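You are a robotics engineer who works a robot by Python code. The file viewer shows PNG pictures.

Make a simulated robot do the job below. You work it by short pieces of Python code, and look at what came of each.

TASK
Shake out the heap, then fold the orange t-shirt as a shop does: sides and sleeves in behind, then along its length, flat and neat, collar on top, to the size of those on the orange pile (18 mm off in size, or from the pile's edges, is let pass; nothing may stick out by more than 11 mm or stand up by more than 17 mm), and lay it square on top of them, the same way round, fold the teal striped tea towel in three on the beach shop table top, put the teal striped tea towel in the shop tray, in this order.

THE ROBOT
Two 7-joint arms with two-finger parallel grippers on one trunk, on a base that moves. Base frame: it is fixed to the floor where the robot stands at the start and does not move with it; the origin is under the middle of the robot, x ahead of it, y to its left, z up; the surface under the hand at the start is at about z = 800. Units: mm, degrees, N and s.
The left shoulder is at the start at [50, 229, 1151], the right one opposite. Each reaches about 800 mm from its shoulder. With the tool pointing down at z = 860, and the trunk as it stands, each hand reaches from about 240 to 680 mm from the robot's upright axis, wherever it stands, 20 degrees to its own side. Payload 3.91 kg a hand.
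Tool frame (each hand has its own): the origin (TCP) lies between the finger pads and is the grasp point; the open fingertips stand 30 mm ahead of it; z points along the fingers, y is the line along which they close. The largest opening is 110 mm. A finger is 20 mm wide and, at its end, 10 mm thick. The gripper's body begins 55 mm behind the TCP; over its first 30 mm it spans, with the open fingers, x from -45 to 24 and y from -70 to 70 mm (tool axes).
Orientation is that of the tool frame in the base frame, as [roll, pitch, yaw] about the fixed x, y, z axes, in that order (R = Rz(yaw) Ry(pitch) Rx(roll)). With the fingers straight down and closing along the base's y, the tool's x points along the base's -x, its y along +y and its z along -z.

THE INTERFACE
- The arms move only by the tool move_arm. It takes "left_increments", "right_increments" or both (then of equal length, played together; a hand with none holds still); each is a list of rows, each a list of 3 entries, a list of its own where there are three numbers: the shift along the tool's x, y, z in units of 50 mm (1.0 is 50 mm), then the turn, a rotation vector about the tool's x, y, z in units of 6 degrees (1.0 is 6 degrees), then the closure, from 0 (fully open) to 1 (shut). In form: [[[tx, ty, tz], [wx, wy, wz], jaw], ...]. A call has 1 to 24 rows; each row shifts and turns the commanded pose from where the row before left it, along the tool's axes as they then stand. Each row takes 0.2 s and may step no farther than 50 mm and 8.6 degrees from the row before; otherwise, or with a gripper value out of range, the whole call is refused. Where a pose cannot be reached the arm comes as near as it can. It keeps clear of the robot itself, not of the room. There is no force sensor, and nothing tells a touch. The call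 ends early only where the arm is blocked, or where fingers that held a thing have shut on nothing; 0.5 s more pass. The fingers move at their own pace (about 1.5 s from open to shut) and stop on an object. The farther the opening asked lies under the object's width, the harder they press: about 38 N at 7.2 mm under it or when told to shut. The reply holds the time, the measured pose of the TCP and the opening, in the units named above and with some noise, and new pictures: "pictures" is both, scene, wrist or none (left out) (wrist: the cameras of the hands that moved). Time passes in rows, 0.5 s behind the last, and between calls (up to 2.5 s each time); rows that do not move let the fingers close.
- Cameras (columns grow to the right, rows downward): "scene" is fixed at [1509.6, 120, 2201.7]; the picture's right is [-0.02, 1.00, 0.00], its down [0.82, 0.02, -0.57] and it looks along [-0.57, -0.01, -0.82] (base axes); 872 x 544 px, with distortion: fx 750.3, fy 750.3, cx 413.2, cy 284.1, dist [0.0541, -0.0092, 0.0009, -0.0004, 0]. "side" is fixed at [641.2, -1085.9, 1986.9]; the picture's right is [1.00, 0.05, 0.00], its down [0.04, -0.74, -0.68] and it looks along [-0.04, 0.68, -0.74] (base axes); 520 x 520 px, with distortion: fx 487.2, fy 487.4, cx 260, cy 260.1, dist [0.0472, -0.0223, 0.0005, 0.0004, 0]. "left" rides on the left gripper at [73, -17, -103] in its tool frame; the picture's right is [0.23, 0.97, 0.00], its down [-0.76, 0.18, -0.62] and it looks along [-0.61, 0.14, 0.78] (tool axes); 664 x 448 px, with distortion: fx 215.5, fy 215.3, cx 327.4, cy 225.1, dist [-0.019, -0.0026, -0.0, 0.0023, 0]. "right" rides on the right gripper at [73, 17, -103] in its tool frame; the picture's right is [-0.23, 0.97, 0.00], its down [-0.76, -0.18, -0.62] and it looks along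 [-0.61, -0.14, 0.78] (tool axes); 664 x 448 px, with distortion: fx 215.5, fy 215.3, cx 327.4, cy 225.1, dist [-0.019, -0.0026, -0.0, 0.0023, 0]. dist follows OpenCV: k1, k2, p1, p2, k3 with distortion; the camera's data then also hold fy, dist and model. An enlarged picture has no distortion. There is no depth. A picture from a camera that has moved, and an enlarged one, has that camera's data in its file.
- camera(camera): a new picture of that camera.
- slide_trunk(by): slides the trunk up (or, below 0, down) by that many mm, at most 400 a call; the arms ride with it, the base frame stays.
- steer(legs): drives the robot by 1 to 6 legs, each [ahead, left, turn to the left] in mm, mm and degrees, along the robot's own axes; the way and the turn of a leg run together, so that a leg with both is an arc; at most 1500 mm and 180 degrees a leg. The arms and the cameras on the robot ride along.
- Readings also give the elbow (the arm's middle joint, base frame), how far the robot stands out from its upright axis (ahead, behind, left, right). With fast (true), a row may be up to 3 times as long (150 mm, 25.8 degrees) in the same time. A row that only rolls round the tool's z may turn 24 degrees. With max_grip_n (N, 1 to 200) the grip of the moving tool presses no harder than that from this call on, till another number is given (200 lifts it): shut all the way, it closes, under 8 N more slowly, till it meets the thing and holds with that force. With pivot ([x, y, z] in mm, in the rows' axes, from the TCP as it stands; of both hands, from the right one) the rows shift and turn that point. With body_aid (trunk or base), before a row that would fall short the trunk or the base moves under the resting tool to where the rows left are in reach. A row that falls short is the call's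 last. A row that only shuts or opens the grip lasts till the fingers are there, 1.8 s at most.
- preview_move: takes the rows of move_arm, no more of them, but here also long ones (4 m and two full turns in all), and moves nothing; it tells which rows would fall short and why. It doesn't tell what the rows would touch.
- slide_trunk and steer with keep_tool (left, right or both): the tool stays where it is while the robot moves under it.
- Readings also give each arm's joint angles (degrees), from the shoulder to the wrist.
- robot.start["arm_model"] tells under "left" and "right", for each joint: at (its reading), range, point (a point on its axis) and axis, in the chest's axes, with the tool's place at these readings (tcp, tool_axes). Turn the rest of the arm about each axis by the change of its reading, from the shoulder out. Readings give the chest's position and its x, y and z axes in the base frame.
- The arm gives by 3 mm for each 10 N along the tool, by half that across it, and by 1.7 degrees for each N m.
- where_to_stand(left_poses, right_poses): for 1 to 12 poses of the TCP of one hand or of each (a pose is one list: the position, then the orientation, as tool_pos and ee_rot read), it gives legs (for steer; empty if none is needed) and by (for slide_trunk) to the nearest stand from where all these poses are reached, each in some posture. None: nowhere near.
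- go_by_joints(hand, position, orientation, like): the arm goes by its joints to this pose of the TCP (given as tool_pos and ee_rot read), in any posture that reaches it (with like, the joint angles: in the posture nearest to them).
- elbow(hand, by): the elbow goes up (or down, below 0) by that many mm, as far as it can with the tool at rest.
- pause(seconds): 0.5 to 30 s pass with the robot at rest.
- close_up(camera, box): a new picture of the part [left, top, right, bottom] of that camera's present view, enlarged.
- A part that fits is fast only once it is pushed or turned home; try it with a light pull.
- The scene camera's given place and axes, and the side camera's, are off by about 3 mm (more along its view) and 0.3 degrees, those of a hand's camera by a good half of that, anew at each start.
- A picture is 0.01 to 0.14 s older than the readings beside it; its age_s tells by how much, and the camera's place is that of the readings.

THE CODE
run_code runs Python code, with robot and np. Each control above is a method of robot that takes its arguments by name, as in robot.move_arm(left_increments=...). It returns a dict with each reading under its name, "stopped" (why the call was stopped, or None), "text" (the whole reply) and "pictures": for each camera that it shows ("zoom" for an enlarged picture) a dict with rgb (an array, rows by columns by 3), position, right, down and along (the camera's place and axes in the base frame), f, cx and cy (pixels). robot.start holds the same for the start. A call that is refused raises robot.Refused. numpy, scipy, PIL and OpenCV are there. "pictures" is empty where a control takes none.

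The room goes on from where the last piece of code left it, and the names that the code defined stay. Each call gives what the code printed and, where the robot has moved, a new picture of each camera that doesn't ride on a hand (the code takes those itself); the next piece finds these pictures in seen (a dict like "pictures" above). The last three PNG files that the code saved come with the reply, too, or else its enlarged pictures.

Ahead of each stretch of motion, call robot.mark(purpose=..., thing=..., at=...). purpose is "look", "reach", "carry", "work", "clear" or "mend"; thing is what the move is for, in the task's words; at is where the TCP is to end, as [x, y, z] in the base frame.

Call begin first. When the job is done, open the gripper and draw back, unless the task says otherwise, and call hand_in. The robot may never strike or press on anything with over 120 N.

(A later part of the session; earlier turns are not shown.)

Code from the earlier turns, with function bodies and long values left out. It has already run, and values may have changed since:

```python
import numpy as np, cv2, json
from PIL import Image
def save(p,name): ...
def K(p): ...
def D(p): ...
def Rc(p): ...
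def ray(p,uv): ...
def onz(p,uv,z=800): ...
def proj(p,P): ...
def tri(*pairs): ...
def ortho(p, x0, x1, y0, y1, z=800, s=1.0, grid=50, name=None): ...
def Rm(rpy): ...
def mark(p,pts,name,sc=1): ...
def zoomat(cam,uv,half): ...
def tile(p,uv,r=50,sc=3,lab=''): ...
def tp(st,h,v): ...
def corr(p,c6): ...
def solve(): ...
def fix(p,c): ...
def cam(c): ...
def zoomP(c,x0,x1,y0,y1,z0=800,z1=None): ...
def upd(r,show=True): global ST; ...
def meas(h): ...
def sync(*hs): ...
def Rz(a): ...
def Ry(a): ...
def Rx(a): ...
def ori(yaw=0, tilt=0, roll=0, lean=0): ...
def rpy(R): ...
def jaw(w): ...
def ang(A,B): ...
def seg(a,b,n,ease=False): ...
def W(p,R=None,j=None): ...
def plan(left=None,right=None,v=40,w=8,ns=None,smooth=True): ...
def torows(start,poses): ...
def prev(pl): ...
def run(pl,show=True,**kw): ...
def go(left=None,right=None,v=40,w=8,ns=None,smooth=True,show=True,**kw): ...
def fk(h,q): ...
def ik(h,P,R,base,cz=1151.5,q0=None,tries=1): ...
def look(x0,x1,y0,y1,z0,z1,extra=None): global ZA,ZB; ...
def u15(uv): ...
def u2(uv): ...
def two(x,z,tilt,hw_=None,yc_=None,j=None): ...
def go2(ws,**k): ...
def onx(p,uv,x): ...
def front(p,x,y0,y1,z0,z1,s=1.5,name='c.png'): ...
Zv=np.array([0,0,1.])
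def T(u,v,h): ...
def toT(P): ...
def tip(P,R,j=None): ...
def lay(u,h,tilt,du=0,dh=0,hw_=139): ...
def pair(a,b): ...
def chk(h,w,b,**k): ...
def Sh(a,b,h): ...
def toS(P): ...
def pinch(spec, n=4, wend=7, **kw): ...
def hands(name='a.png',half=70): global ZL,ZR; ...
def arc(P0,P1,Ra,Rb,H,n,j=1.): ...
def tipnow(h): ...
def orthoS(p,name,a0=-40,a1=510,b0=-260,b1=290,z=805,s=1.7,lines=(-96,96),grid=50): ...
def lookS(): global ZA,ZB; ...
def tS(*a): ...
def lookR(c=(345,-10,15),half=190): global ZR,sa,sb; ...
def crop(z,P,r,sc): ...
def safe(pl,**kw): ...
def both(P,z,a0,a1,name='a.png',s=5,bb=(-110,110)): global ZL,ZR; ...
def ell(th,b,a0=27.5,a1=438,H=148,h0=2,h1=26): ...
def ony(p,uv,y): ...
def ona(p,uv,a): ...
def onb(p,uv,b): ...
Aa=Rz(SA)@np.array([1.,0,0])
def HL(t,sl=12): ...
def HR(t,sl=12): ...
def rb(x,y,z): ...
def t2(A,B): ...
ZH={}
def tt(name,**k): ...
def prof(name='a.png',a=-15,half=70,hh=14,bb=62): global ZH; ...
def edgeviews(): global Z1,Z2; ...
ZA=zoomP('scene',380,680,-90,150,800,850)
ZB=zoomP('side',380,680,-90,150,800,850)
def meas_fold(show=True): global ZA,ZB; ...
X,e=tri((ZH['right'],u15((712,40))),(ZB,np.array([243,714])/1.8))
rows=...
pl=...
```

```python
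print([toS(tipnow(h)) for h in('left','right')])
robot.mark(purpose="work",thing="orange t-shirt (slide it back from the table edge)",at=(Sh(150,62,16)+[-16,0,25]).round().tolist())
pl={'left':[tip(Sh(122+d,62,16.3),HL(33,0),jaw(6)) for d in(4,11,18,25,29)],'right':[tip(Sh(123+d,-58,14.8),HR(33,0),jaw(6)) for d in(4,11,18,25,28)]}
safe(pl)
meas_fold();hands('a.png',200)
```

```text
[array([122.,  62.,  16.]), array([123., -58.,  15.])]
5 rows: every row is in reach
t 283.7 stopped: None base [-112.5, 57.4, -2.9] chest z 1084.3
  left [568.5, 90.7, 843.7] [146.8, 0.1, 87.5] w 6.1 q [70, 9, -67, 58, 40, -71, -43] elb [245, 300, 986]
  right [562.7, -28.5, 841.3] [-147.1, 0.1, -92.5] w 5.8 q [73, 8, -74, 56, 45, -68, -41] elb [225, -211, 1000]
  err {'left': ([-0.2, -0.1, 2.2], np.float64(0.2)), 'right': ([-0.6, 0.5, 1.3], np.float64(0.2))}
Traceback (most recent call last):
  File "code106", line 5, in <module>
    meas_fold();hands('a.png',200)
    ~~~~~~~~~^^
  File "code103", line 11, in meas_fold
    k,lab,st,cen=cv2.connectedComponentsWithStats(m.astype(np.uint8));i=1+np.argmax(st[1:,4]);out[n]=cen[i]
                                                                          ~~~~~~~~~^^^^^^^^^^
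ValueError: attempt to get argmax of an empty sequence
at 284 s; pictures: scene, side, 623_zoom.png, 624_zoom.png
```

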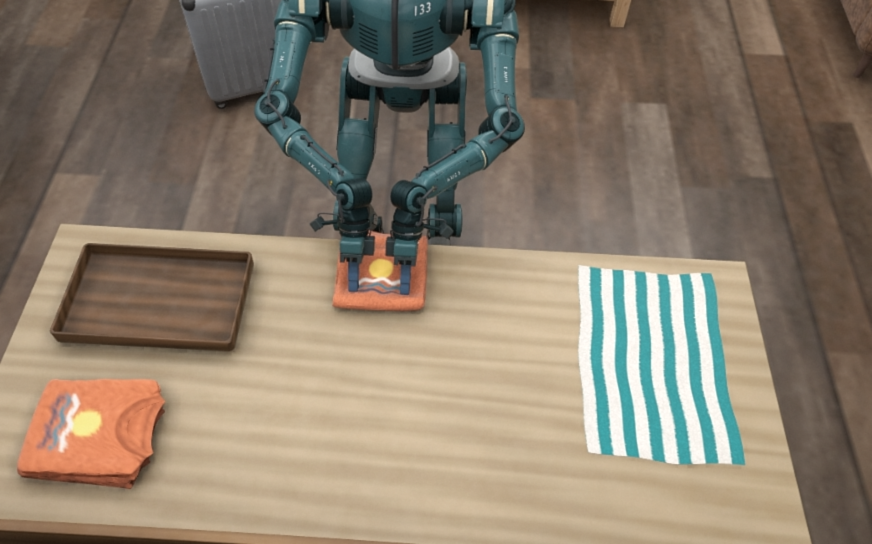

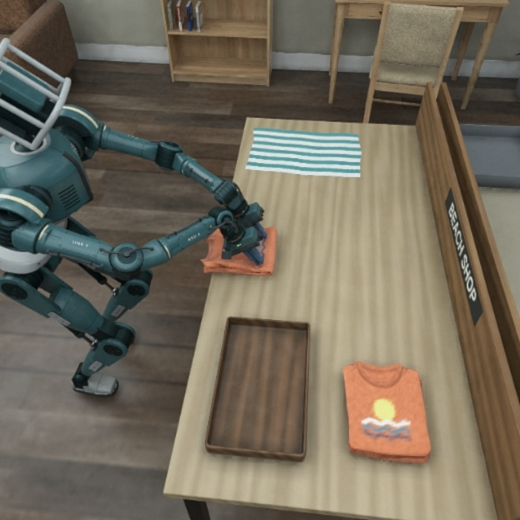

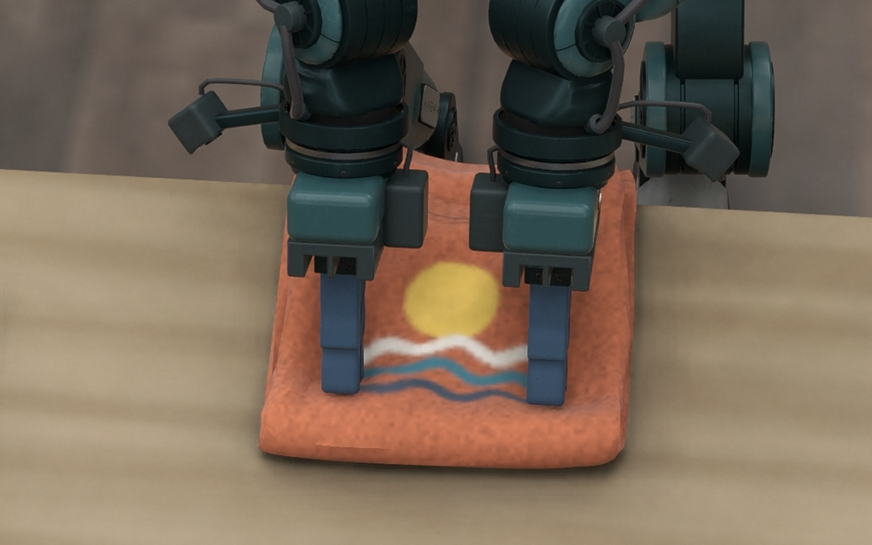

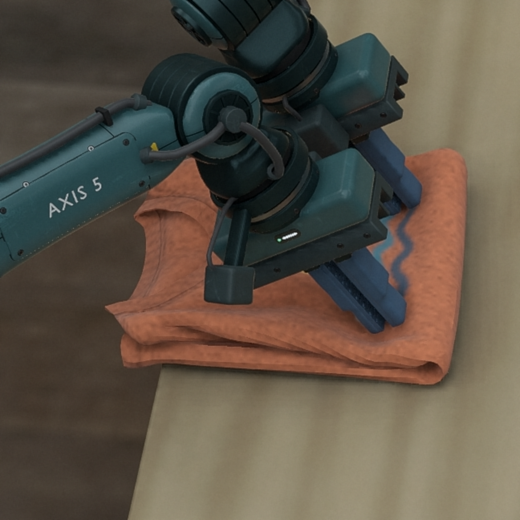

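```python
Z2=zoomP('side',365,520,-80,145,785,840)
Image.fromarray(cv2.resize(Z2['rgb'],None,fx=2,fy=2,interpolation=cv2.INTER_CUBIC)).save('c.png')
PH={h:cam(h) for h in('right','left')}
Image.fromarray(np.vstack([cv2.resize(PH[h]['rgb'],None,fx=1.5,fy=1.5,interpolation=cv2.INTER_CUBIC) for h in PH])).save('a.png')
print([toS(PH[h]['position']) for h in PH])
```

```text
[array([  63.8, -129.8,  118.3]), array([ 62. , 134.7, 120.7])]
at 288 s; pictures: c.png, a.png
```

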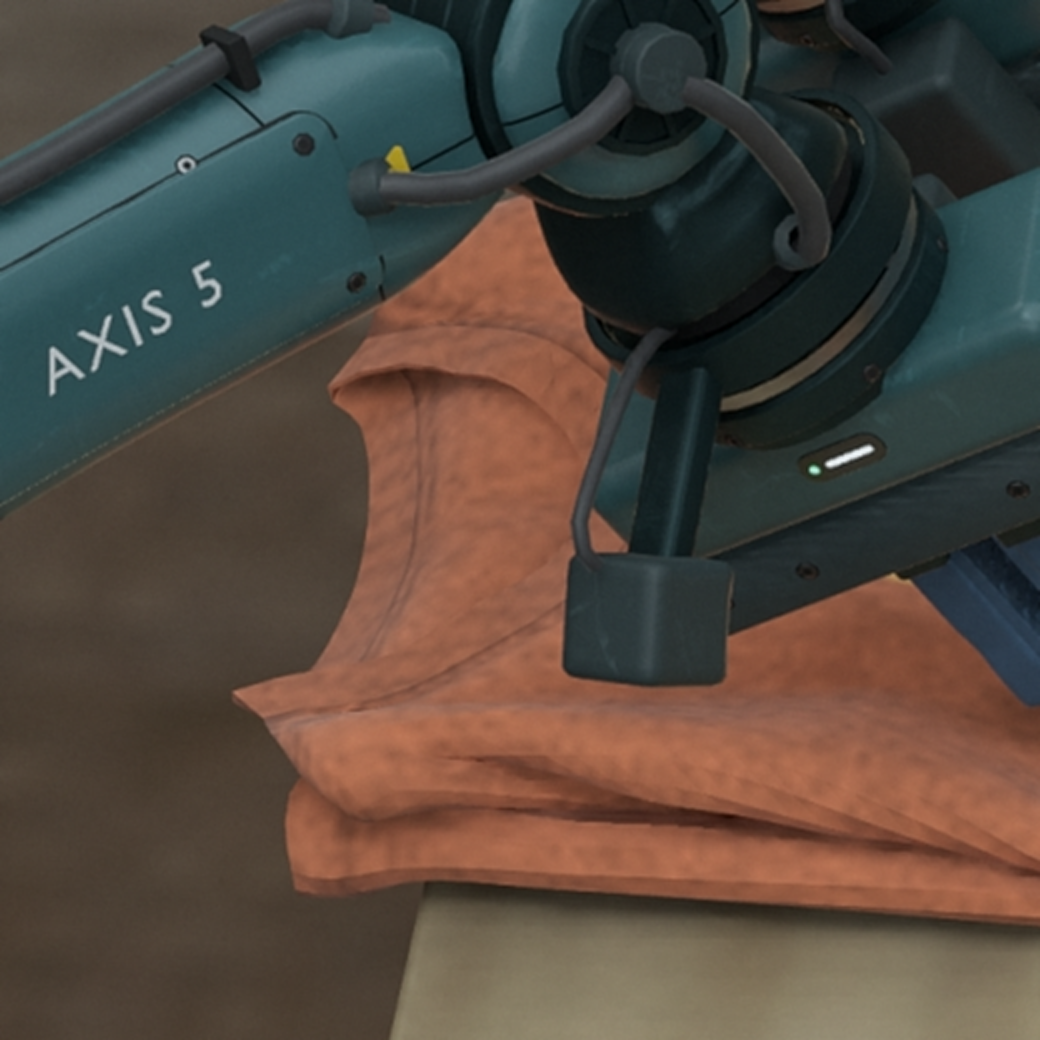

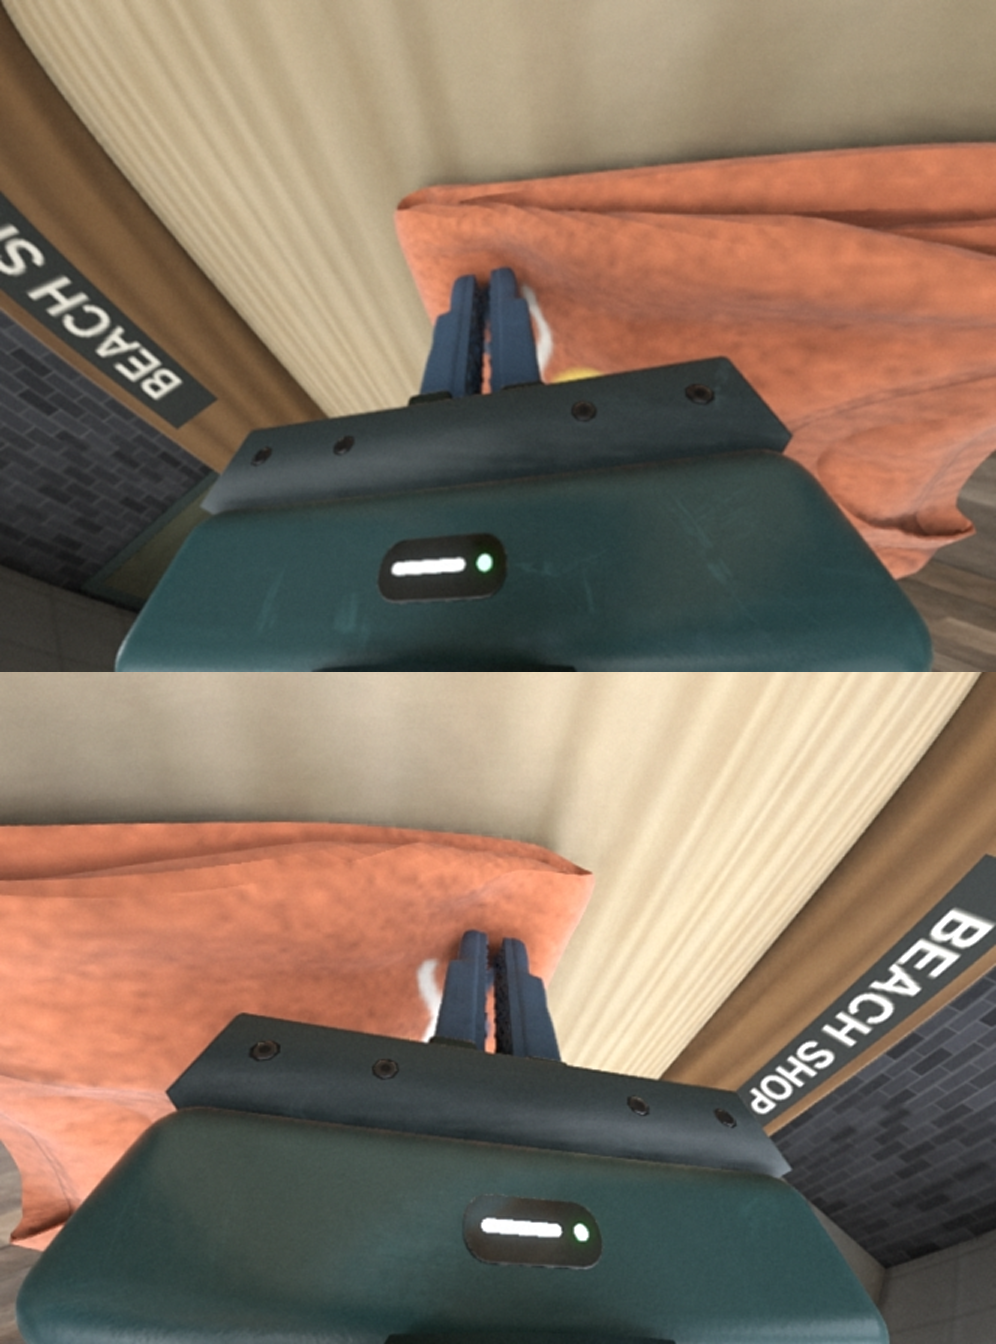

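```python
robot.mark(purpose="reach",thing="orange t-shirt (open end at the table edge)",at=(Sh(-75,72,10)-[30,0,0]).round().tolist())
rows=((151,26,33,6,0),(146,48,34,6,0),(126,74,37,9,.1),(96,94,42,14,.25),(60,106,48,20,.4),(22,110,54,26,.55))
pl={'left':[tip(Sh(a,62+12*s,hh),HL(t,0),jaw(w)) for a,hh,t,w,s in rows],'right':[tip(Sh(a,-58-14*s,hh),HR(t,0),jaw(w)) for a,hh,t,w,s in rows]}
safe(pl,show=False)
PH={h:cam(h) for h in('right','left')}
rows=((-16,106,60,32,.7),(-50,94,66,38,.85),(-75,74,72,44,1),(-88,50,78,50,1),(-90,27,84,54,1),(-85,12,88,56,1))
pl={'left':[tip(Sh(a,62+12*s,hh),HL(t,0),jaw(w)) for a,hh,t,w,s in rows],'right':[tip(Sh(a,-58-14*s,hh),HR(t,0),jaw(w)) for a,hh,t,w,s in rows]}
safe(pl)
meas_fold();prof(a=-25,hh=10,half=80,bb=70)
```

```text
6 rows: every row is in reach
6 rows: every row is in reach
t 291.3 stopped: None base [-112.5, 57.5, -2.9] chest z 1084.4
  left [319.4, 114.4, 812.6] [91.7, 0.0, 87.3] w 57.1 q [47, 30, -103, 116, -47, -95, 11] elb [157, 414, 891]
  right [313.8, -30.7, 811.9] [-91.7, 0.1, -92.6] w 56.8 q [53, 27, -109, 115, -43, -99, 15] elb [146, -308, 908]
  err {'left': ([-0.5, 0.3, -0.4], np.float64(0.3)), 'right': ([0.5, 1.0, -1.1], np.float64(0.3))}
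sun centre [92.7  1.5 24.4] [0.7, 0.7] fold a [198.5, 200.0, 199.8, 197.5, 196.0] sun-to-fold 107.1 L~ 245.6
at 291 s; pictures: scene, side, b.png, c.png, a.png
```

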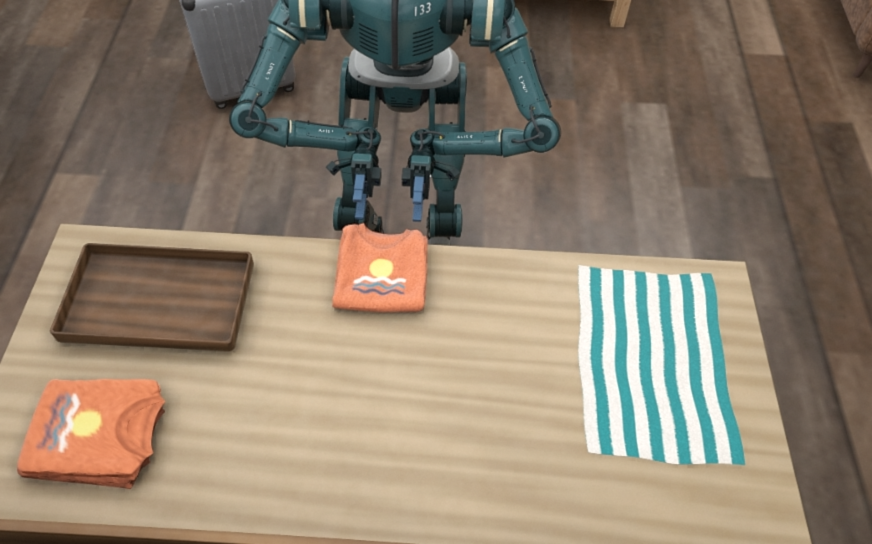

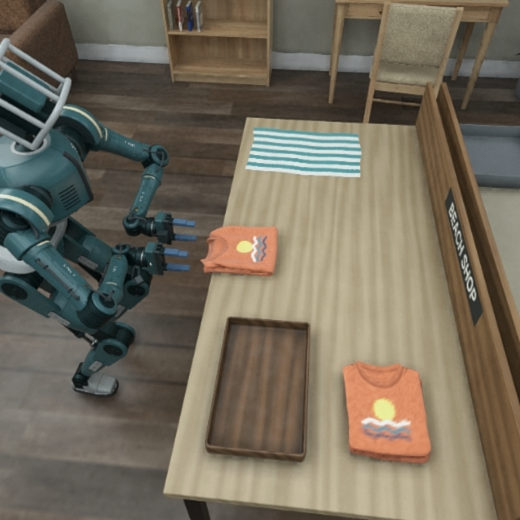

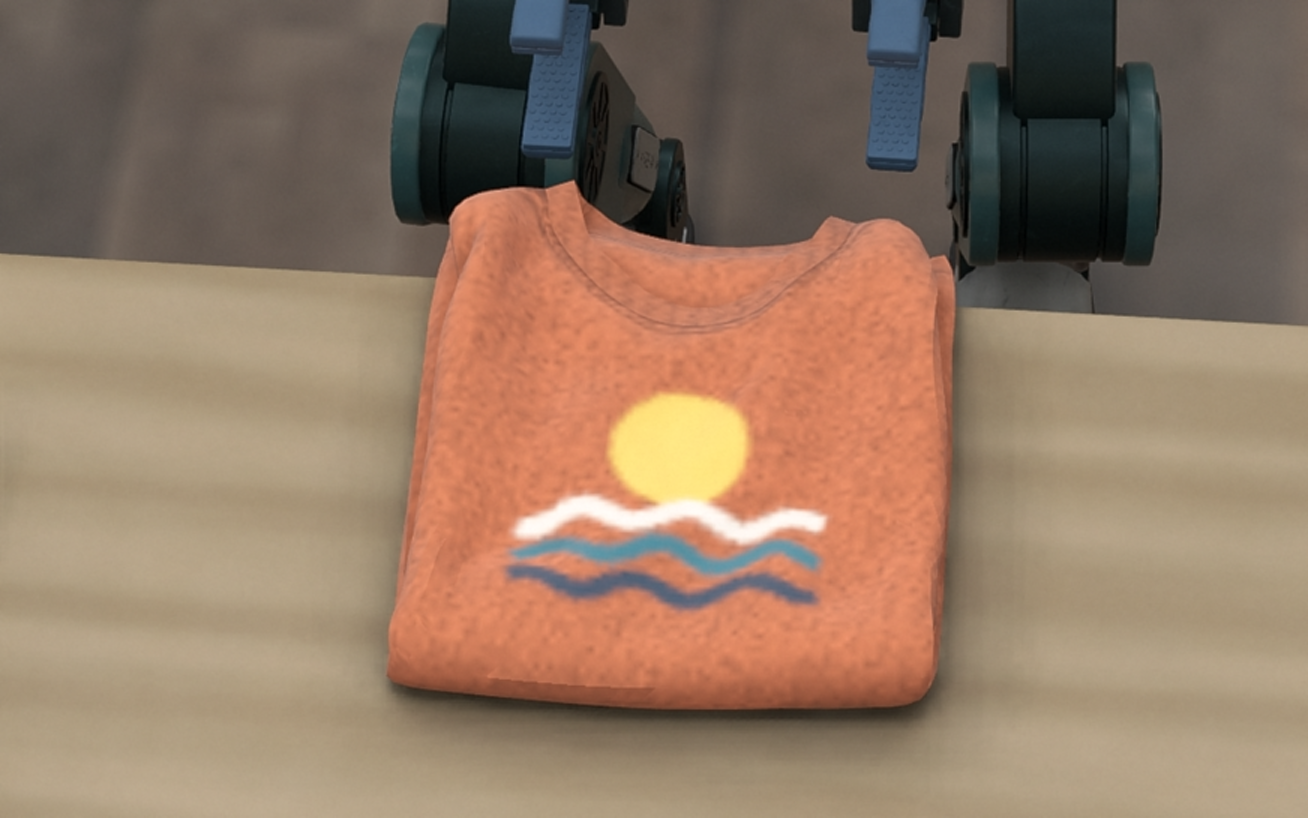

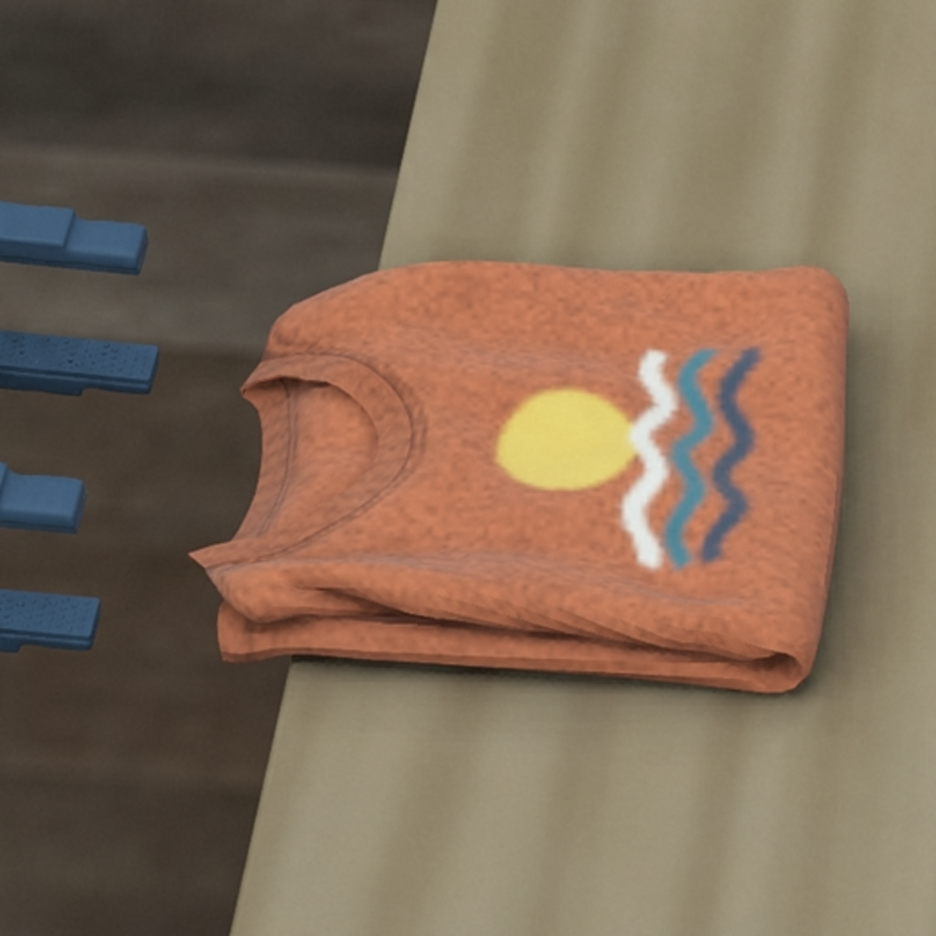

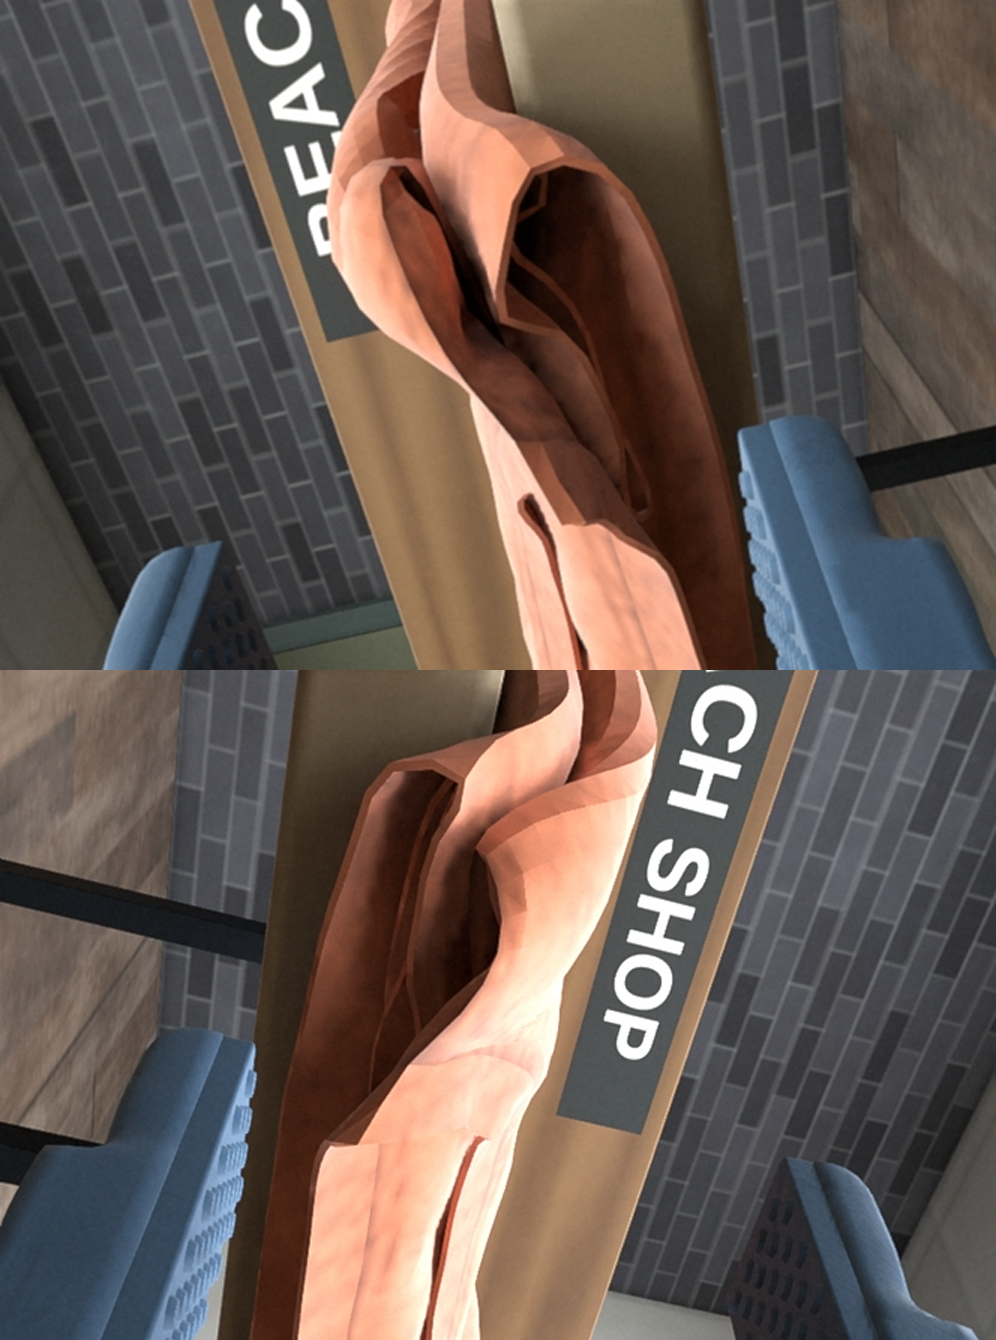

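```python
Z1,Z2=ZA,ZB
def tt(name,**k):
    L=[]
    for c,uv in k.items():
        if c=='R':L.append((ZH['right'],u15(uv)))
        if c=='L':L.append((ZH['left'],u15((uv[0],uv[1]-670))))
        if c=='A':L.append((Z1,u15(uv)))
        if c=='B':L.append((Z2,np.array(uv)/1.8))
    X,e=tri(*L);print(name,toS(X),e)
tt('R tip',R=(560,522),A=(573,181),B=(190,554))
tt('R hem top corner',R=(530,168),B=(222,648))
tt('R hem low corner',R=(585,168),B=(224,660))
tt('R hem pt',R=(497,315),B=(222,603))
tt('R shoulder corner',R=(398,163),B=(255,620))
tt('R shoulder corner',R=(385,165),A=(450,215))
tt('L tip',L=(330,1145),A=(832,218),B=(243,390))
tt('L hem corner',L=(455,770),A=(947,257))
tt('L shoulder',L=(480,850),A=(922,238))
for n,pts,z in(('R top',[(449,222),(456,290),(440,370),(425,450),(405,560)],821),('R bot',[(436,262),(424,330),(414,430),(402,540),(389,660)],807),('L top',[(927,255),(934,300),(934,380),(935,470),(934,580)],821),('L bot',[(951,265),(954,320),(950,420),(946,520),(938,660)],807)):
    print(n,[toS(onz(ZA,u15(p),z))[:2].tolist() for p in pts])
ims=[]
for h in('right','left'):ims.append(orthoS(PH[h],None,-70,220,-130,130,815,2.2,(),20)[0])
Image.fromarray(np.hstack(ims)).save('a.png')
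Z3=zoomP('scene',380,640,-85,145,800,830)
Image.fromarray(np.hstack([orthoS(Z3,None,-70,220,-130,130,z,2.6,(),20)[0] for z in(807,821)])).save('b.png')
```

```text
R tip [-47.5 -53.5   5.8] [2.3, 1.3, 1.3]
R hem top corner [-27.4 -94.6  -0.1] [1.0, 1.0]
R hem low corner [-27.7 -93.4  -7.8] [1.6, 1.6]
R hem pt [-30.1 -77.9   8.1] [2.1, 2.1]
R shoulder corner [-13.1 -96.   18.7] [0.8, 0.8]
R shoulder corner [-15.1 -97.6  20.9] [1.5, 1.5]
L tip [-46.2  50.8 -10.3] [2.3, 2.5, 0.4]
L hem corner [-25.4  98.9  -3.6] [2.8, 2.8]
L shoulder [-29.   89.6   2.3] [3.8, 3.8]
R top [[-11.1, -99.1], [22.2, -92.4], [61.1, -93.9], [99.0, -95.0], [149.6, -96.3]]
R bot [[-1.8, -104.2], [31.9, -104.8], [80.0, -102.7], [131.2, -100.9], [185.1, -98.9]]
L top [[-7.7, 89.1], [14.3, 93.1], [52.8, 95.4], [95.0, 98.2], [145.0, 100.7]]
L bot [[-14.3, 98.4], [12.8, 101.1], [61.1, 102.2], [107.9, 103.3], [171.2, 104.0]]
at 291 s; pictures: a.png, b.png
```

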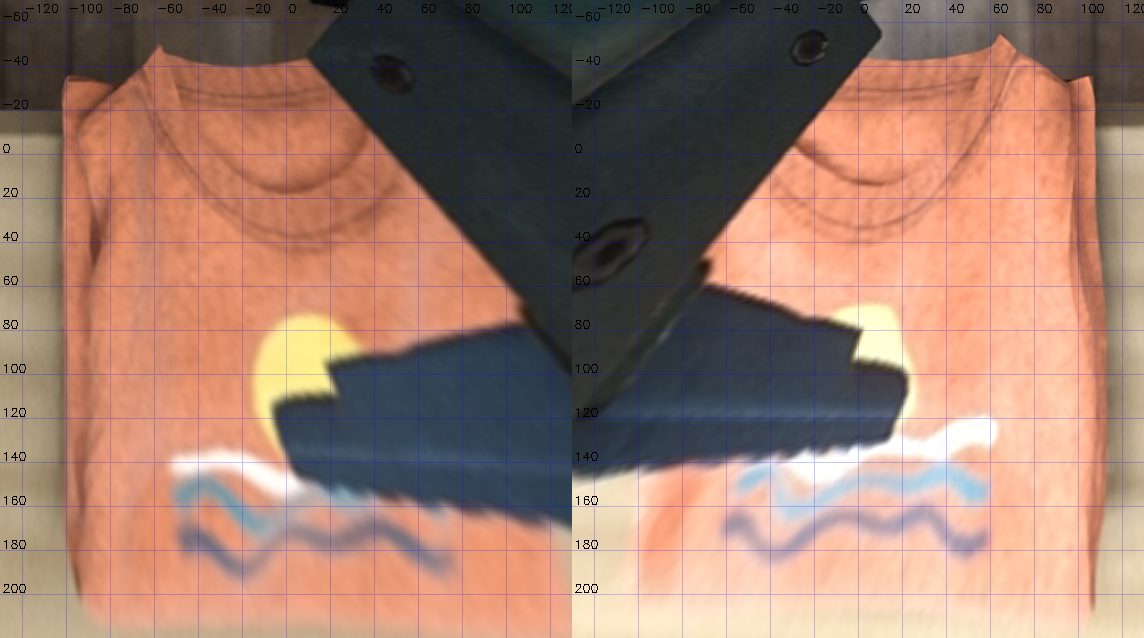

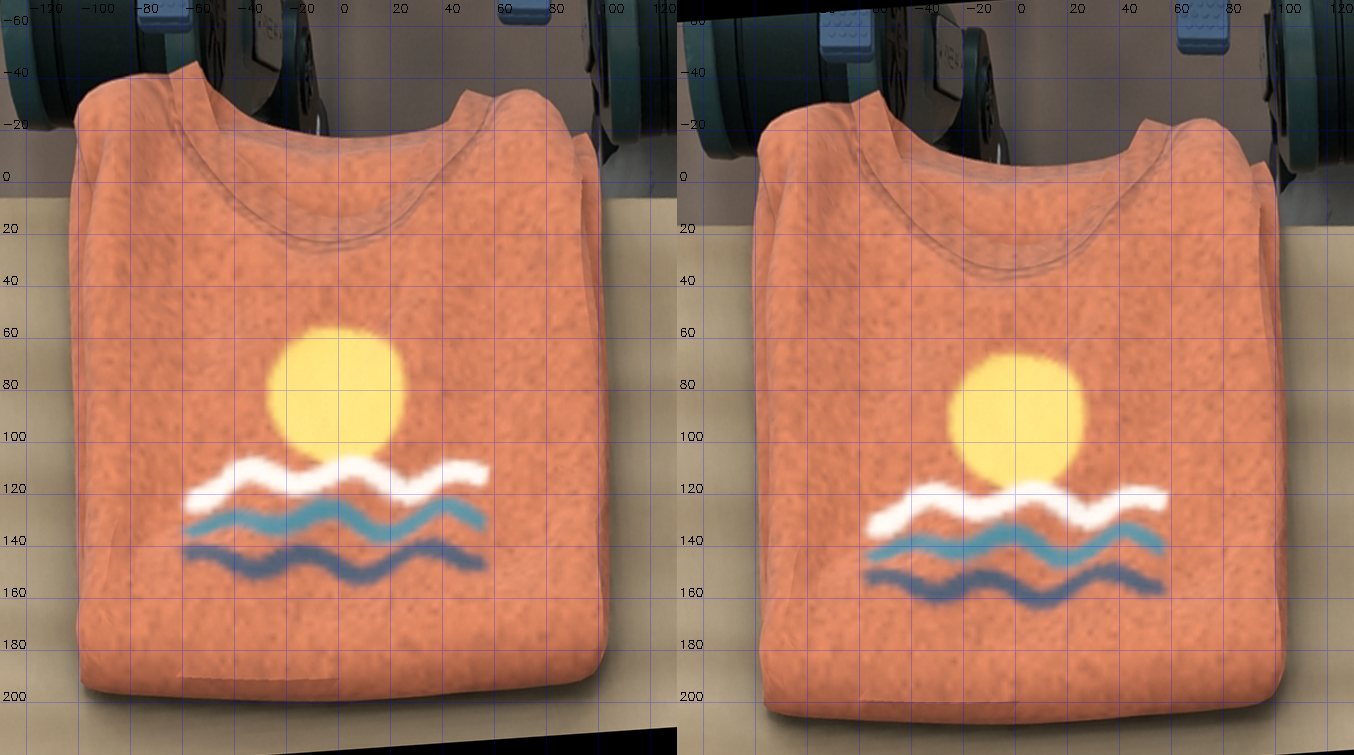

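```python
def PO(h,t,sl):return ori(-90,t,-90 if h=='left' else 90,sl)
print(PO('left',40,20)[:,2].round(2))
qs={'left':[85,5,-95,50,80,-70,-60],'right':[85,25,-95,80,60,-70,-60]}
for b in((289,-440,-2.6),(274,-425,-10),(260,-410,-16)):
  for cz in(1084,):
    for nm,y,z,ts in(('start',-622,1050,(60,80)),('mid',-520,945,(55,)),('end',-412,858,(30,45))):
      for t in ts:
        for sl in(18,24,30):
            o=[]
            for h,x in(('left',994),('right',847)):
                w=tip([x,y,z],PO(h,t,sl));e,q,el=ik(h,w[0],w[1],b,cz=cz,q0=qs[h]);o.append((e,q))
            print(b,nm,t,sl,o)
```

```text
[ 0.34 -0.6  -0.72]
(289, -440, -2.6) start 60 18 [(9.2, [95, -16, -58, 8, 107, -54, -156]), (0.0, [122, 0, -125, 74, 83, -108, 44])]
(289, -440, -2.6) start 60 24 [(0.0, [91, -11, -58, 22, 97, -49, -144]), (0.0, [124, 3, -124, 82, 79, -105, 47])]
(289, -440, -2.6) start 60 30 [(0.0, [89, -5, -68, 37, 91, -41, -127]), (0.0, [125, 6, -124, 88, 74, -102, 50])]
(289, -440, -2.6) start 80 18 [(0.2, [85, -14, -27, 12, 100, -52, -168]), (0.0, [118, -8, -133, 72, 74, -115, 40])]
(289, -440, -2.6) start 80 24 [(0.0, [77, -6, -45, 35, 101, -39, -150]), (0.0, [120, -5, -132, 79, 71, -113, 43])]
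(289, -440, -2.6) start 80 30 [(0.0, [77, -2, -55, 45, 96, -29, -135]), (0.0, [122, -3, -131, 86, 67, -110, 45])]
(289, -440, -2.6) mid 55 18 [(0.0, [78, 4, -54, 36, 95, -57, -152]), (0.0, [103, -14, -117, 57, 75, -110, 50])]
(289, -440, -2.6) mid 55 24 [(0.0, [76, 9, -60, 48, 90, -49, -141]), (0.0, [106, -11, -118, 66, 73, -107, 54])]
(289, -440, -2.6) mid 55 30 [(0.0, [75, 12, -66, 57, 84, -41, -129]), (0.0, [107, -9, -118, 74, 69, -105, 58])]
(289, -440, -2.6) end 30 18 [(0.0, [80, 13, -74, 41, 91, -61, -150]), (0.0, [89, -20, -100, 44, 65, -99, 56])]
(289, -440, -2.6) end 30 24 [(0.0, [78, 17, -74, 52, 83, -56, -141]), (0.0, [90, -17, -101, 54, 63, -98, 61])]
(289, -440, -2.6) end 30 30 [(0.0, [77, 21, -76, 60, 75, -50, -131]), (0.0, [90, -14, -102, 62, 58, -97, 66])]
(289, -440, -2.6) end 45 18 [(0.0, [72, 15, -59, 42, 94, -59, -158]), (19.9, [80, -23, -90, 42, 41, -109, 48])]
(289, -440, -2.6) end 45 24 [(0.0, [70, 20, -64, 53, 92, -50, -149]), (9.3, [79, -23, -90, 44, 36, -109, 48])]
(289, -440, -2.6) end 45 30 [(0.0, [70, 24, -69, 61, 86, -42, -139]), (0.0, [83, -23, -101, 47, 44, -106, 53])]
(274, -425, -10) start 60 18 [(1.5, [94, -9, -48, 8, 96, -56, -155]), (0.0, [115, -7, -118, 61, 72, -108, 35])]
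(274, -425, -10) start 60 24 [(0.0, [88, 0, -58, 33, 91, -48, -135]), (0.0, [117, -4, -117, 70, 70, -104, 38])]
(274, -425, -10) start 60 30 [(0.0, [88, 4, -66, 44, 84, -41, -120]), (0.0, [118, 0, -117, 78, 66, -101, 41])]
(274, -425, -10) start 80 18 [(0.0, [78, -2, -34, 29, 98, -48, -156]), (0.0, [110, -13, -124, 58, 59, -115, 30])]
(274, -425, -10) start 80 24 [(0.0, [75, 3, -43, 43, 95, -38, -143]), (0.0, [112, -10, -123, 68, 57, -113, 33])]
(274, -425, -10) start 80 30 [(0.0, [76, 7, -55, 51, 90, -27, -127]), (0.0, [114, -6, -123, 76, 55, -110, 35])]
(274, -425, -10) mid 55 18 [(0.0, [74, 13, -50, 44, 89, -57, -146]), (0.0, [94, -23, -105, 41, 55, -110, 37])]
(274, -425, -10) mid 55 24 [(0.0, [75, 18, -60, 54, 89, -47, -136]), (0.0, [98, -18, -108, 53, 57, -108, 43])]
(274, -425, -10) mid 55 30 [(0.0, [74, 21, -65, 62, 80, -40, -124]), (0.0, [99, -15, -110, 63, 56, -105, 47])]
(274, -425, -10) end 30 18 [(0.0, [80, 23, -75, 48, 91, -60, -145]), (19.7, [84, -23, -90, 44, 52, -96, 49])]
(274, -425, -10) end 30 24 [(0.0, [79, 27, -78, 58, 84, -54, -136]), (9.2, [83, -23, -90, 46, 47, -96, 51])]
(274, -425, -10) end 30 30 [(0.0, [76, 29, -75, 65, 73, -50, -127]), (0.0, [84, -23, -95, 49, 47, -94, 54])]
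(274, -425, -10) end 45 18 [(0.0, [73, 27, -67, 49, 102, -54, -154]), (45.6, [80, -23, -90, 48, 40, -103, 46])]
(274, -425, -10) end 45 24 [(0.0, [70, 30, -67, 59, 94, -47, -145]), (34.5, [79, -23, -90, 50, 34, -102, 46])]
(274, -425, -10) end 45 30 [(0.0, [68, 33, -66, 66, 82, -42, -134]), (23.4, [77, -23, -90, 52, 29, -102, 46])]
(260, -410, -16) start 60 18 [(0.0, [90, 0, -47, 20, 90, -56, -147]), (0.0, [107, -15, -107, 47, 58, -107, 24])]
(260, -410, -16) start 60 24 [(0.0, [86, 7, -57, 38, 87, -48, -131]), (0.0, [110, -10, -109, 58, 59, -104, 29])]
(260, -410, -16) start 60 30 [(0.0, [86, 11, -65, 47, 80, -41, -117]), (0.0, [111, -6, -110, 67, 57, -100, 33])]
(260, -410, -16) start 80 18 [(0.0, [76, 4, -33, 35, 96, -47, -152]), (0.0, [96, -18, -102, 44, 27, -115, 14])]
(260, -410, -16) start 80 24 [(0.0, [75, 10, -48, 46, 98, -35, -140]), (0.0, [101, -14, -109, 56, 36, -113, 20])]
(260, -410, -16) start 80 30 [(0.0, [75, 14, -56, 54, 87, -26, -122]), (0.0, [104, -10, -111, 65, 38, -110, 24])]
(260, -410, -16) mid 55 18 [(0.0, [74, 21, -53, 48, 92, -55, -143]), (20.3, [88, -23, -90, 44, 35, -108, 30])]
(260, -410, -16) mid 55 24 [(0.0, [72, 24, -56, 57, 85, -48, -133]), (6.8, [87, -23, -90, 45, 31, -108, 30])]
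(260, -410, -16) mid 55 30 [(0.0, [73, 27, -64, 64, 78, -40, -121]), (0.0, [92, -21, -100, 51, 41, -104, 36])]
(260, -410, -16) end 30 18 [(0.0, [77, 30, -71, 52, 87, -61, -142]), (41.0, [84, -23, -90, 47, 51, -90, 47])]
(260, -410, -16) end 30 24 [(0.0, [77, 34, -76, 61, 82, -54, -133]), (30.1, [83, -23, -90, 49, 46, -90, 48])]
(260, -410, -16) end 30 30 [(0.0, [75, 36, -75, 68, 72, -50, -124]), (19.4, [81, -23, -90, 51, 40, -90, 50])]
(260, -410, -16) end 45 18 [(0.0, [70, 33, -61, 53, 97, -55, -151]), (65.9, [80, -23, -90, 52, 38, -96, 43])]
(260, -410, -16) end 45 24 [(0.0, [67, 37, -63, 62, 90, -47, -142]), (54.4, [78, -23, -90, 53, 33, -96, 43])]
(260, -410, -16) end 45 30 [(0.0, [69, 40, -70, 69, 84, -38, -131]), (42.8, [77, -23, -90, 55, 27, -95, 43])]
at 291 s; pictures: none, as the robot has not moved
```

```python
robot.mark(purpose="reach",thing="orange t-shirt (all layers at the shoulder corners)",at=(Sh(2,78,5)-[26,10,-10]).round().tolist())
def low(h,a,b,hh,t,sl,w,shut=False):
    R=(HL if h=='left' else HR)(t,sl);n=Aa*np.cos(np.radians(t))+Zv*np.sin(np.radians(t))
    return tip(Sh(a,b,hh+(2 if h=='left' else 0))+n*w/2,R,1. if shut else jaw(w))
rows=((-88,-22,83,5,62),(-85,-26,78,10,65),(-76,-28,74,15,66),(-62,-28,71,19,66),(-45,-28,70,20,66),(-28,-27,70,20,66),(-15,-27,70,20,66),(-9,-27,70,20,66))
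pl={h:[low(h,a,b0+(b1-b0)*min(1,(i+1)/4),hh,t,sl,w) for i,(a,hh,t,sl,w) in enumerate(rows)] for h,b0,b1 in(('left',74,79),('right',-72,-77))}
safe(pl)
prof(a=-15,hh=5,half=95,bb=78);edgeviews()
```

```text
8 rows: every row is in reach
t 293.4 stopped: None base [-112.5, 57.4, -2.9] chest z 1084.3
  left [410.5, 105.2, 815.8] [108.9, -6.7, 106.0] w 64.9 q [50, 17, -84, 99, -19, -101, -3] elb [188, 344, 892]
  right [404.8, -50.2, 813.3] [-108.9, 6.9, -73.6] w 64.9 q [69, 41, -107, 112, -19, -53, 20] elb [148, -371, 991]
  err {'left': ([0.2, 0.4, 0.1], np.float64(0.3)), 'right': ([1.5, 0.9, -0.4], np.float64(0.2))}
at 293 s; pictures: scene, side, a.png, b.png, c.png
```

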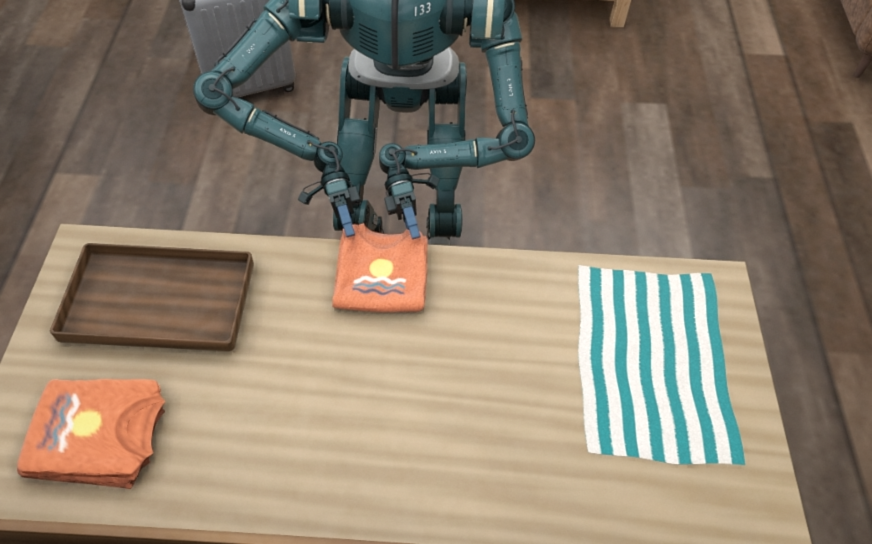

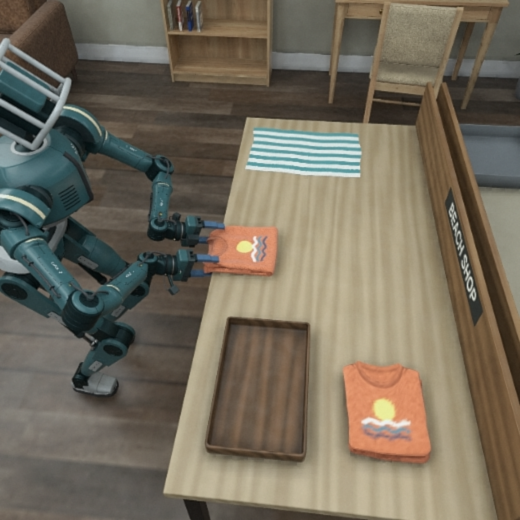

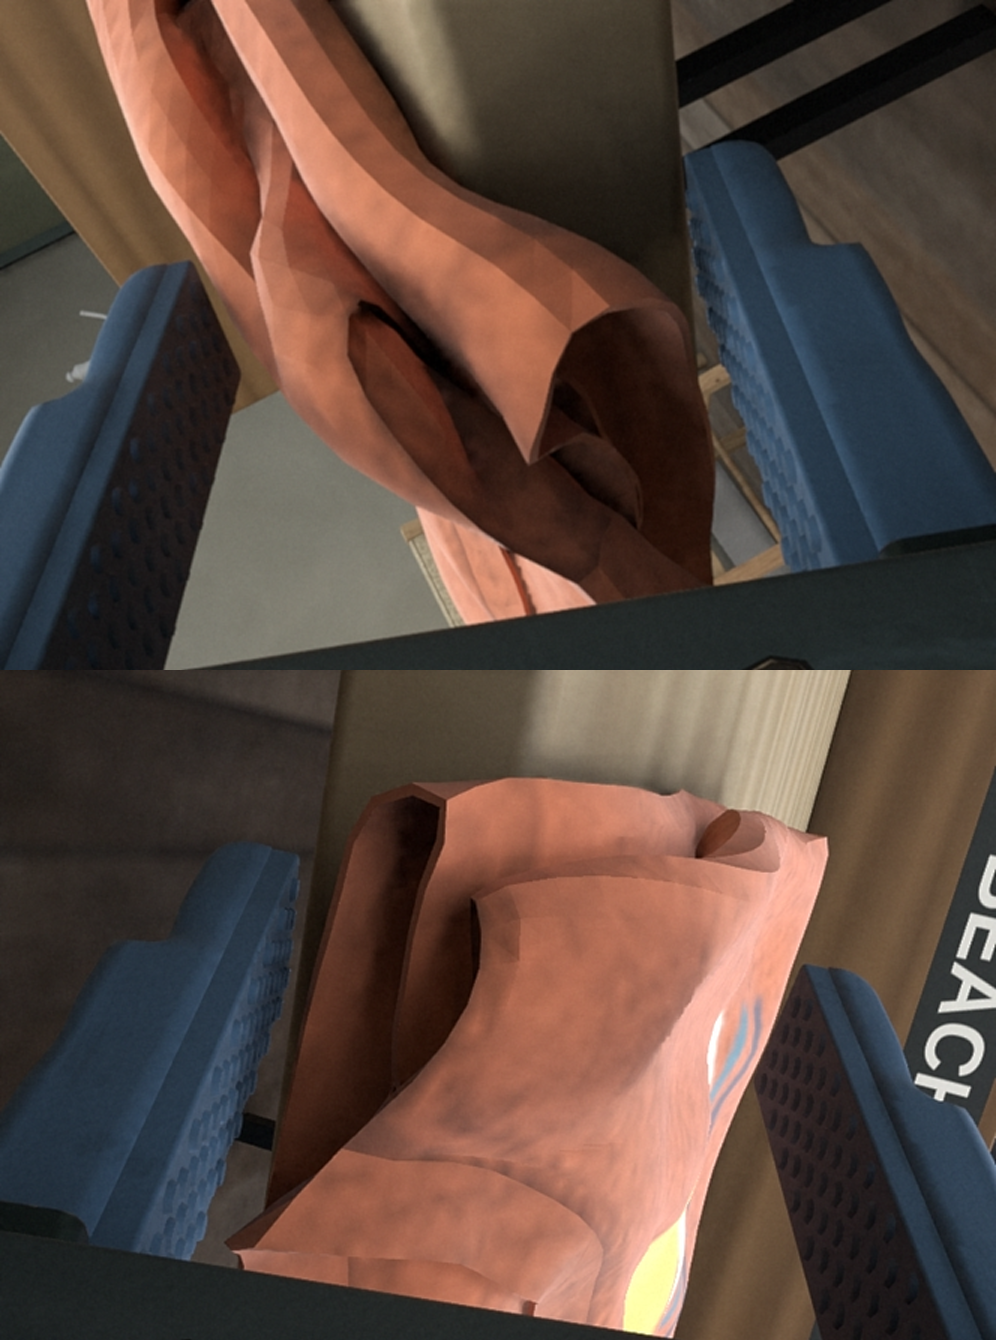

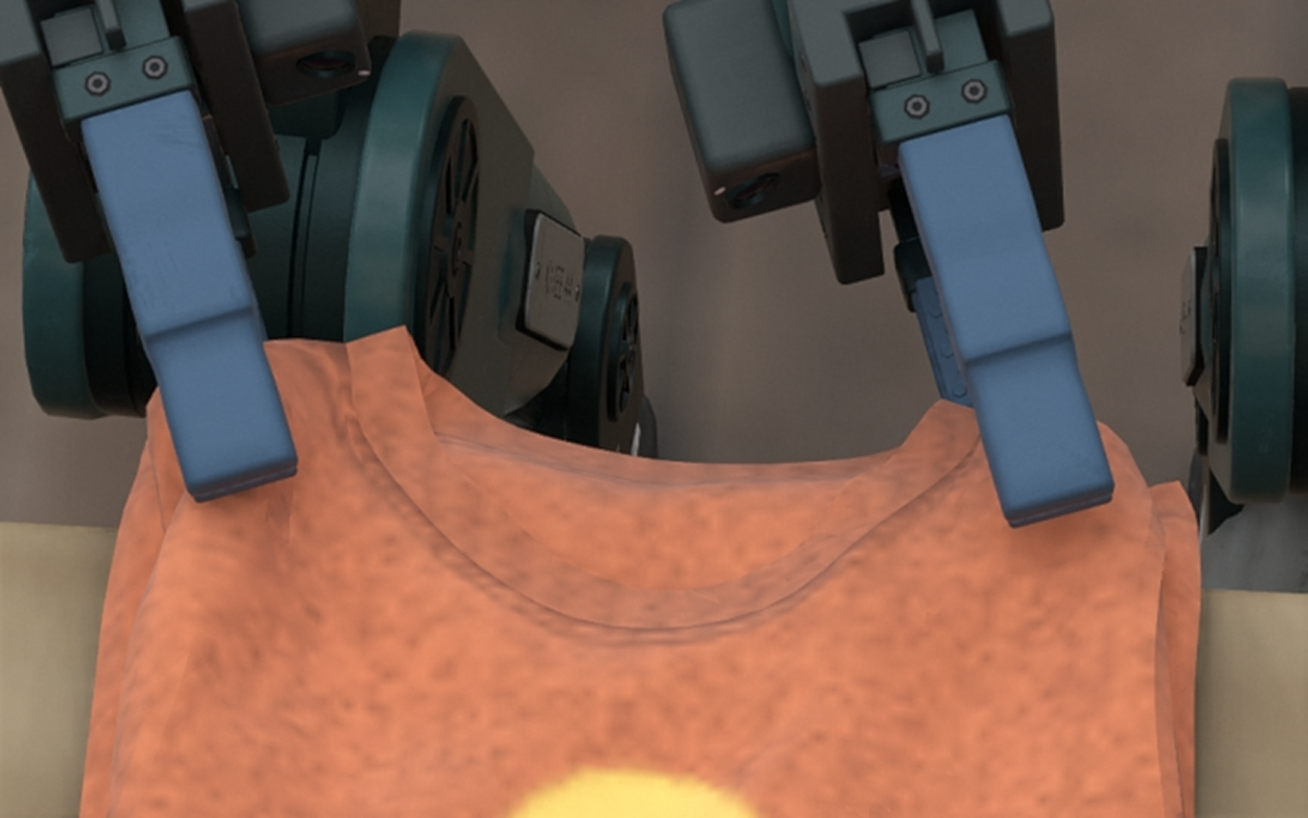

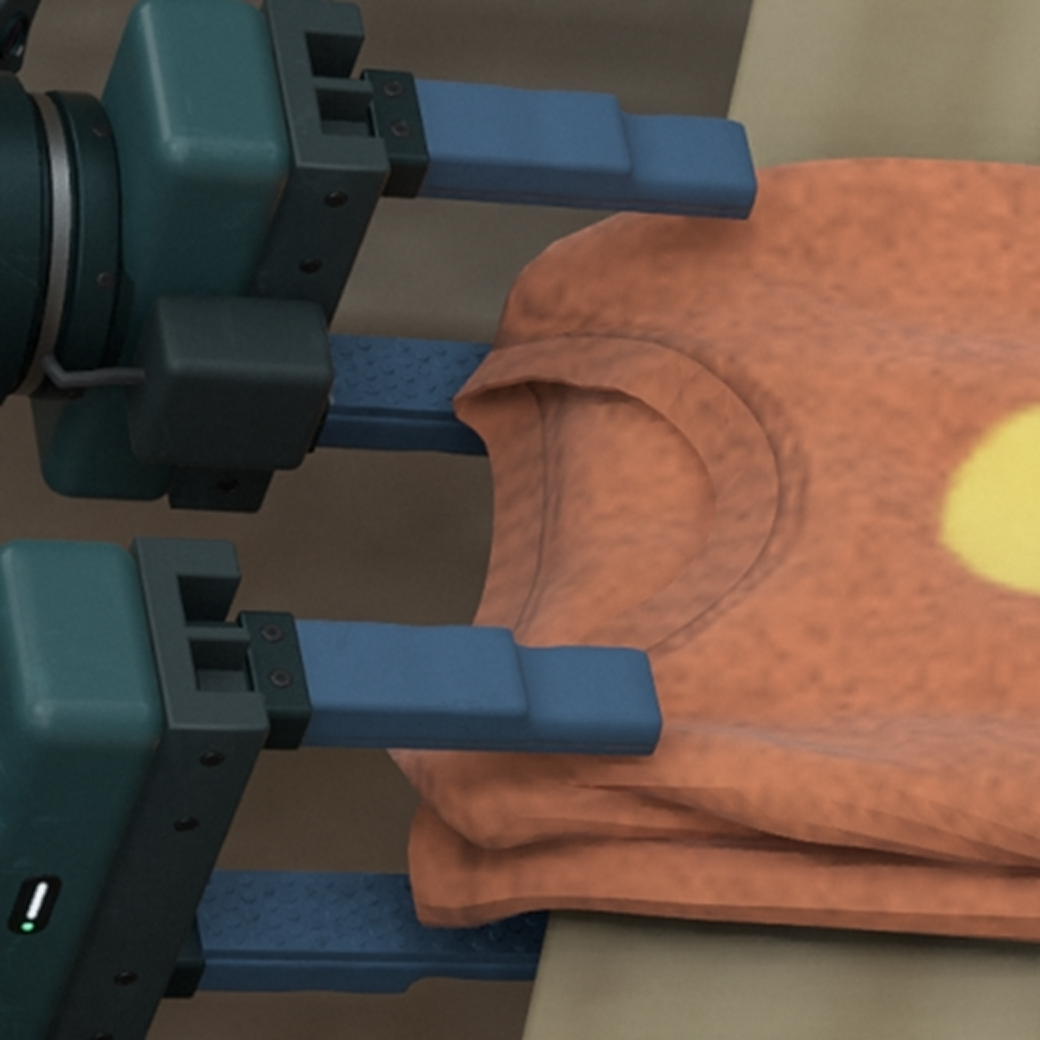

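```python
robot.mark(purpose="work",thing="orange t-shirt (grip all layers flat)",at=(Sh(-7,78,9)-[26,10,-10]).round().tolist())
rows=((-25,57,0),(-21,48,0),(-16,40,0),(-10,32,0),(-5,24,0),(0,17,0),(3,11,0),(5,7,1),(5,7,1),(5,7,1))
pl={h:[low(h,a,b,hh,70,20,w,s) for hh,w,s in rows] for h,a,b in(('left',-8.5,79),('right',-9.5,-77))}
safe(pl,max_grip_n=15)
robot.mark(purpose="carry",thing="orange t-shirt (to the orange pile)",at=[917,-405,885])
G0={h:toS(tipnow(h)) for h in('left','right')};print(G0)
pl={h:[tip(Sh(G0[h][0]+da,G0[h][1],hh),F(70,20),1.) for da,hh in((0,18),(1,30),(4,44))] for h,F in(('left',HL),('right',HR))}
safe(pl)
prof(a=-5,hh=40,half=85,bb=78)
look(380,680,-100,150,800,870)
```

```text
10 rows: every row is in reach
t 297.5 stopped: None base [-112.5, 57.4, -2.9] chest z 1084.3
  left [401.4, 105.5, 820.7] [108.9, -6.7, 106.1] w 7.5 q [50, 17, -84, 101, -20, -102, -3] elb [187, 346, 891]
  right [394.7, -50.0, 818.9] [-108.4, 6.7, -73.6] w 7.1 q [69, 42, -107, 114, -20, -55, 19] elb [145, -375, 991]
  err {'left': ([0.6, 0.3, 0.8], np.float64(0.2)), 'right': ([2.0, 0.6, 1.0], np.float64(0.5))}
{'left': array([-7.3, 79. , 10.3]), 'right': array([ -8.3, -77. ,   8.3])}
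3 rows: every row is in reach
t 298.7 stopped: None base [-112.5, 57.4, -2.9] chest z 1084.5
  left [405.1, 105.9, 853.8] [109.0, -6.7, 106.1] w 7.1 q [52, 17, -82, 104, -17, -105, -7] elb [195, 347, 903]
  right [398.1, -50.6, 853.6] [-108.8, 6.8, -73.6] w 6.8 q [74, 43, -106, 118, -13, -56, 16] elb [148, -381, 1014]
  err {'left': ([0.3, 0.9, 0.2], np.float64(0.2)), 'right': ([1.4, 0.2, -0.0], np.float64(0.2))}
at 299 s; pictures: scene, side, a.png, b.png
```

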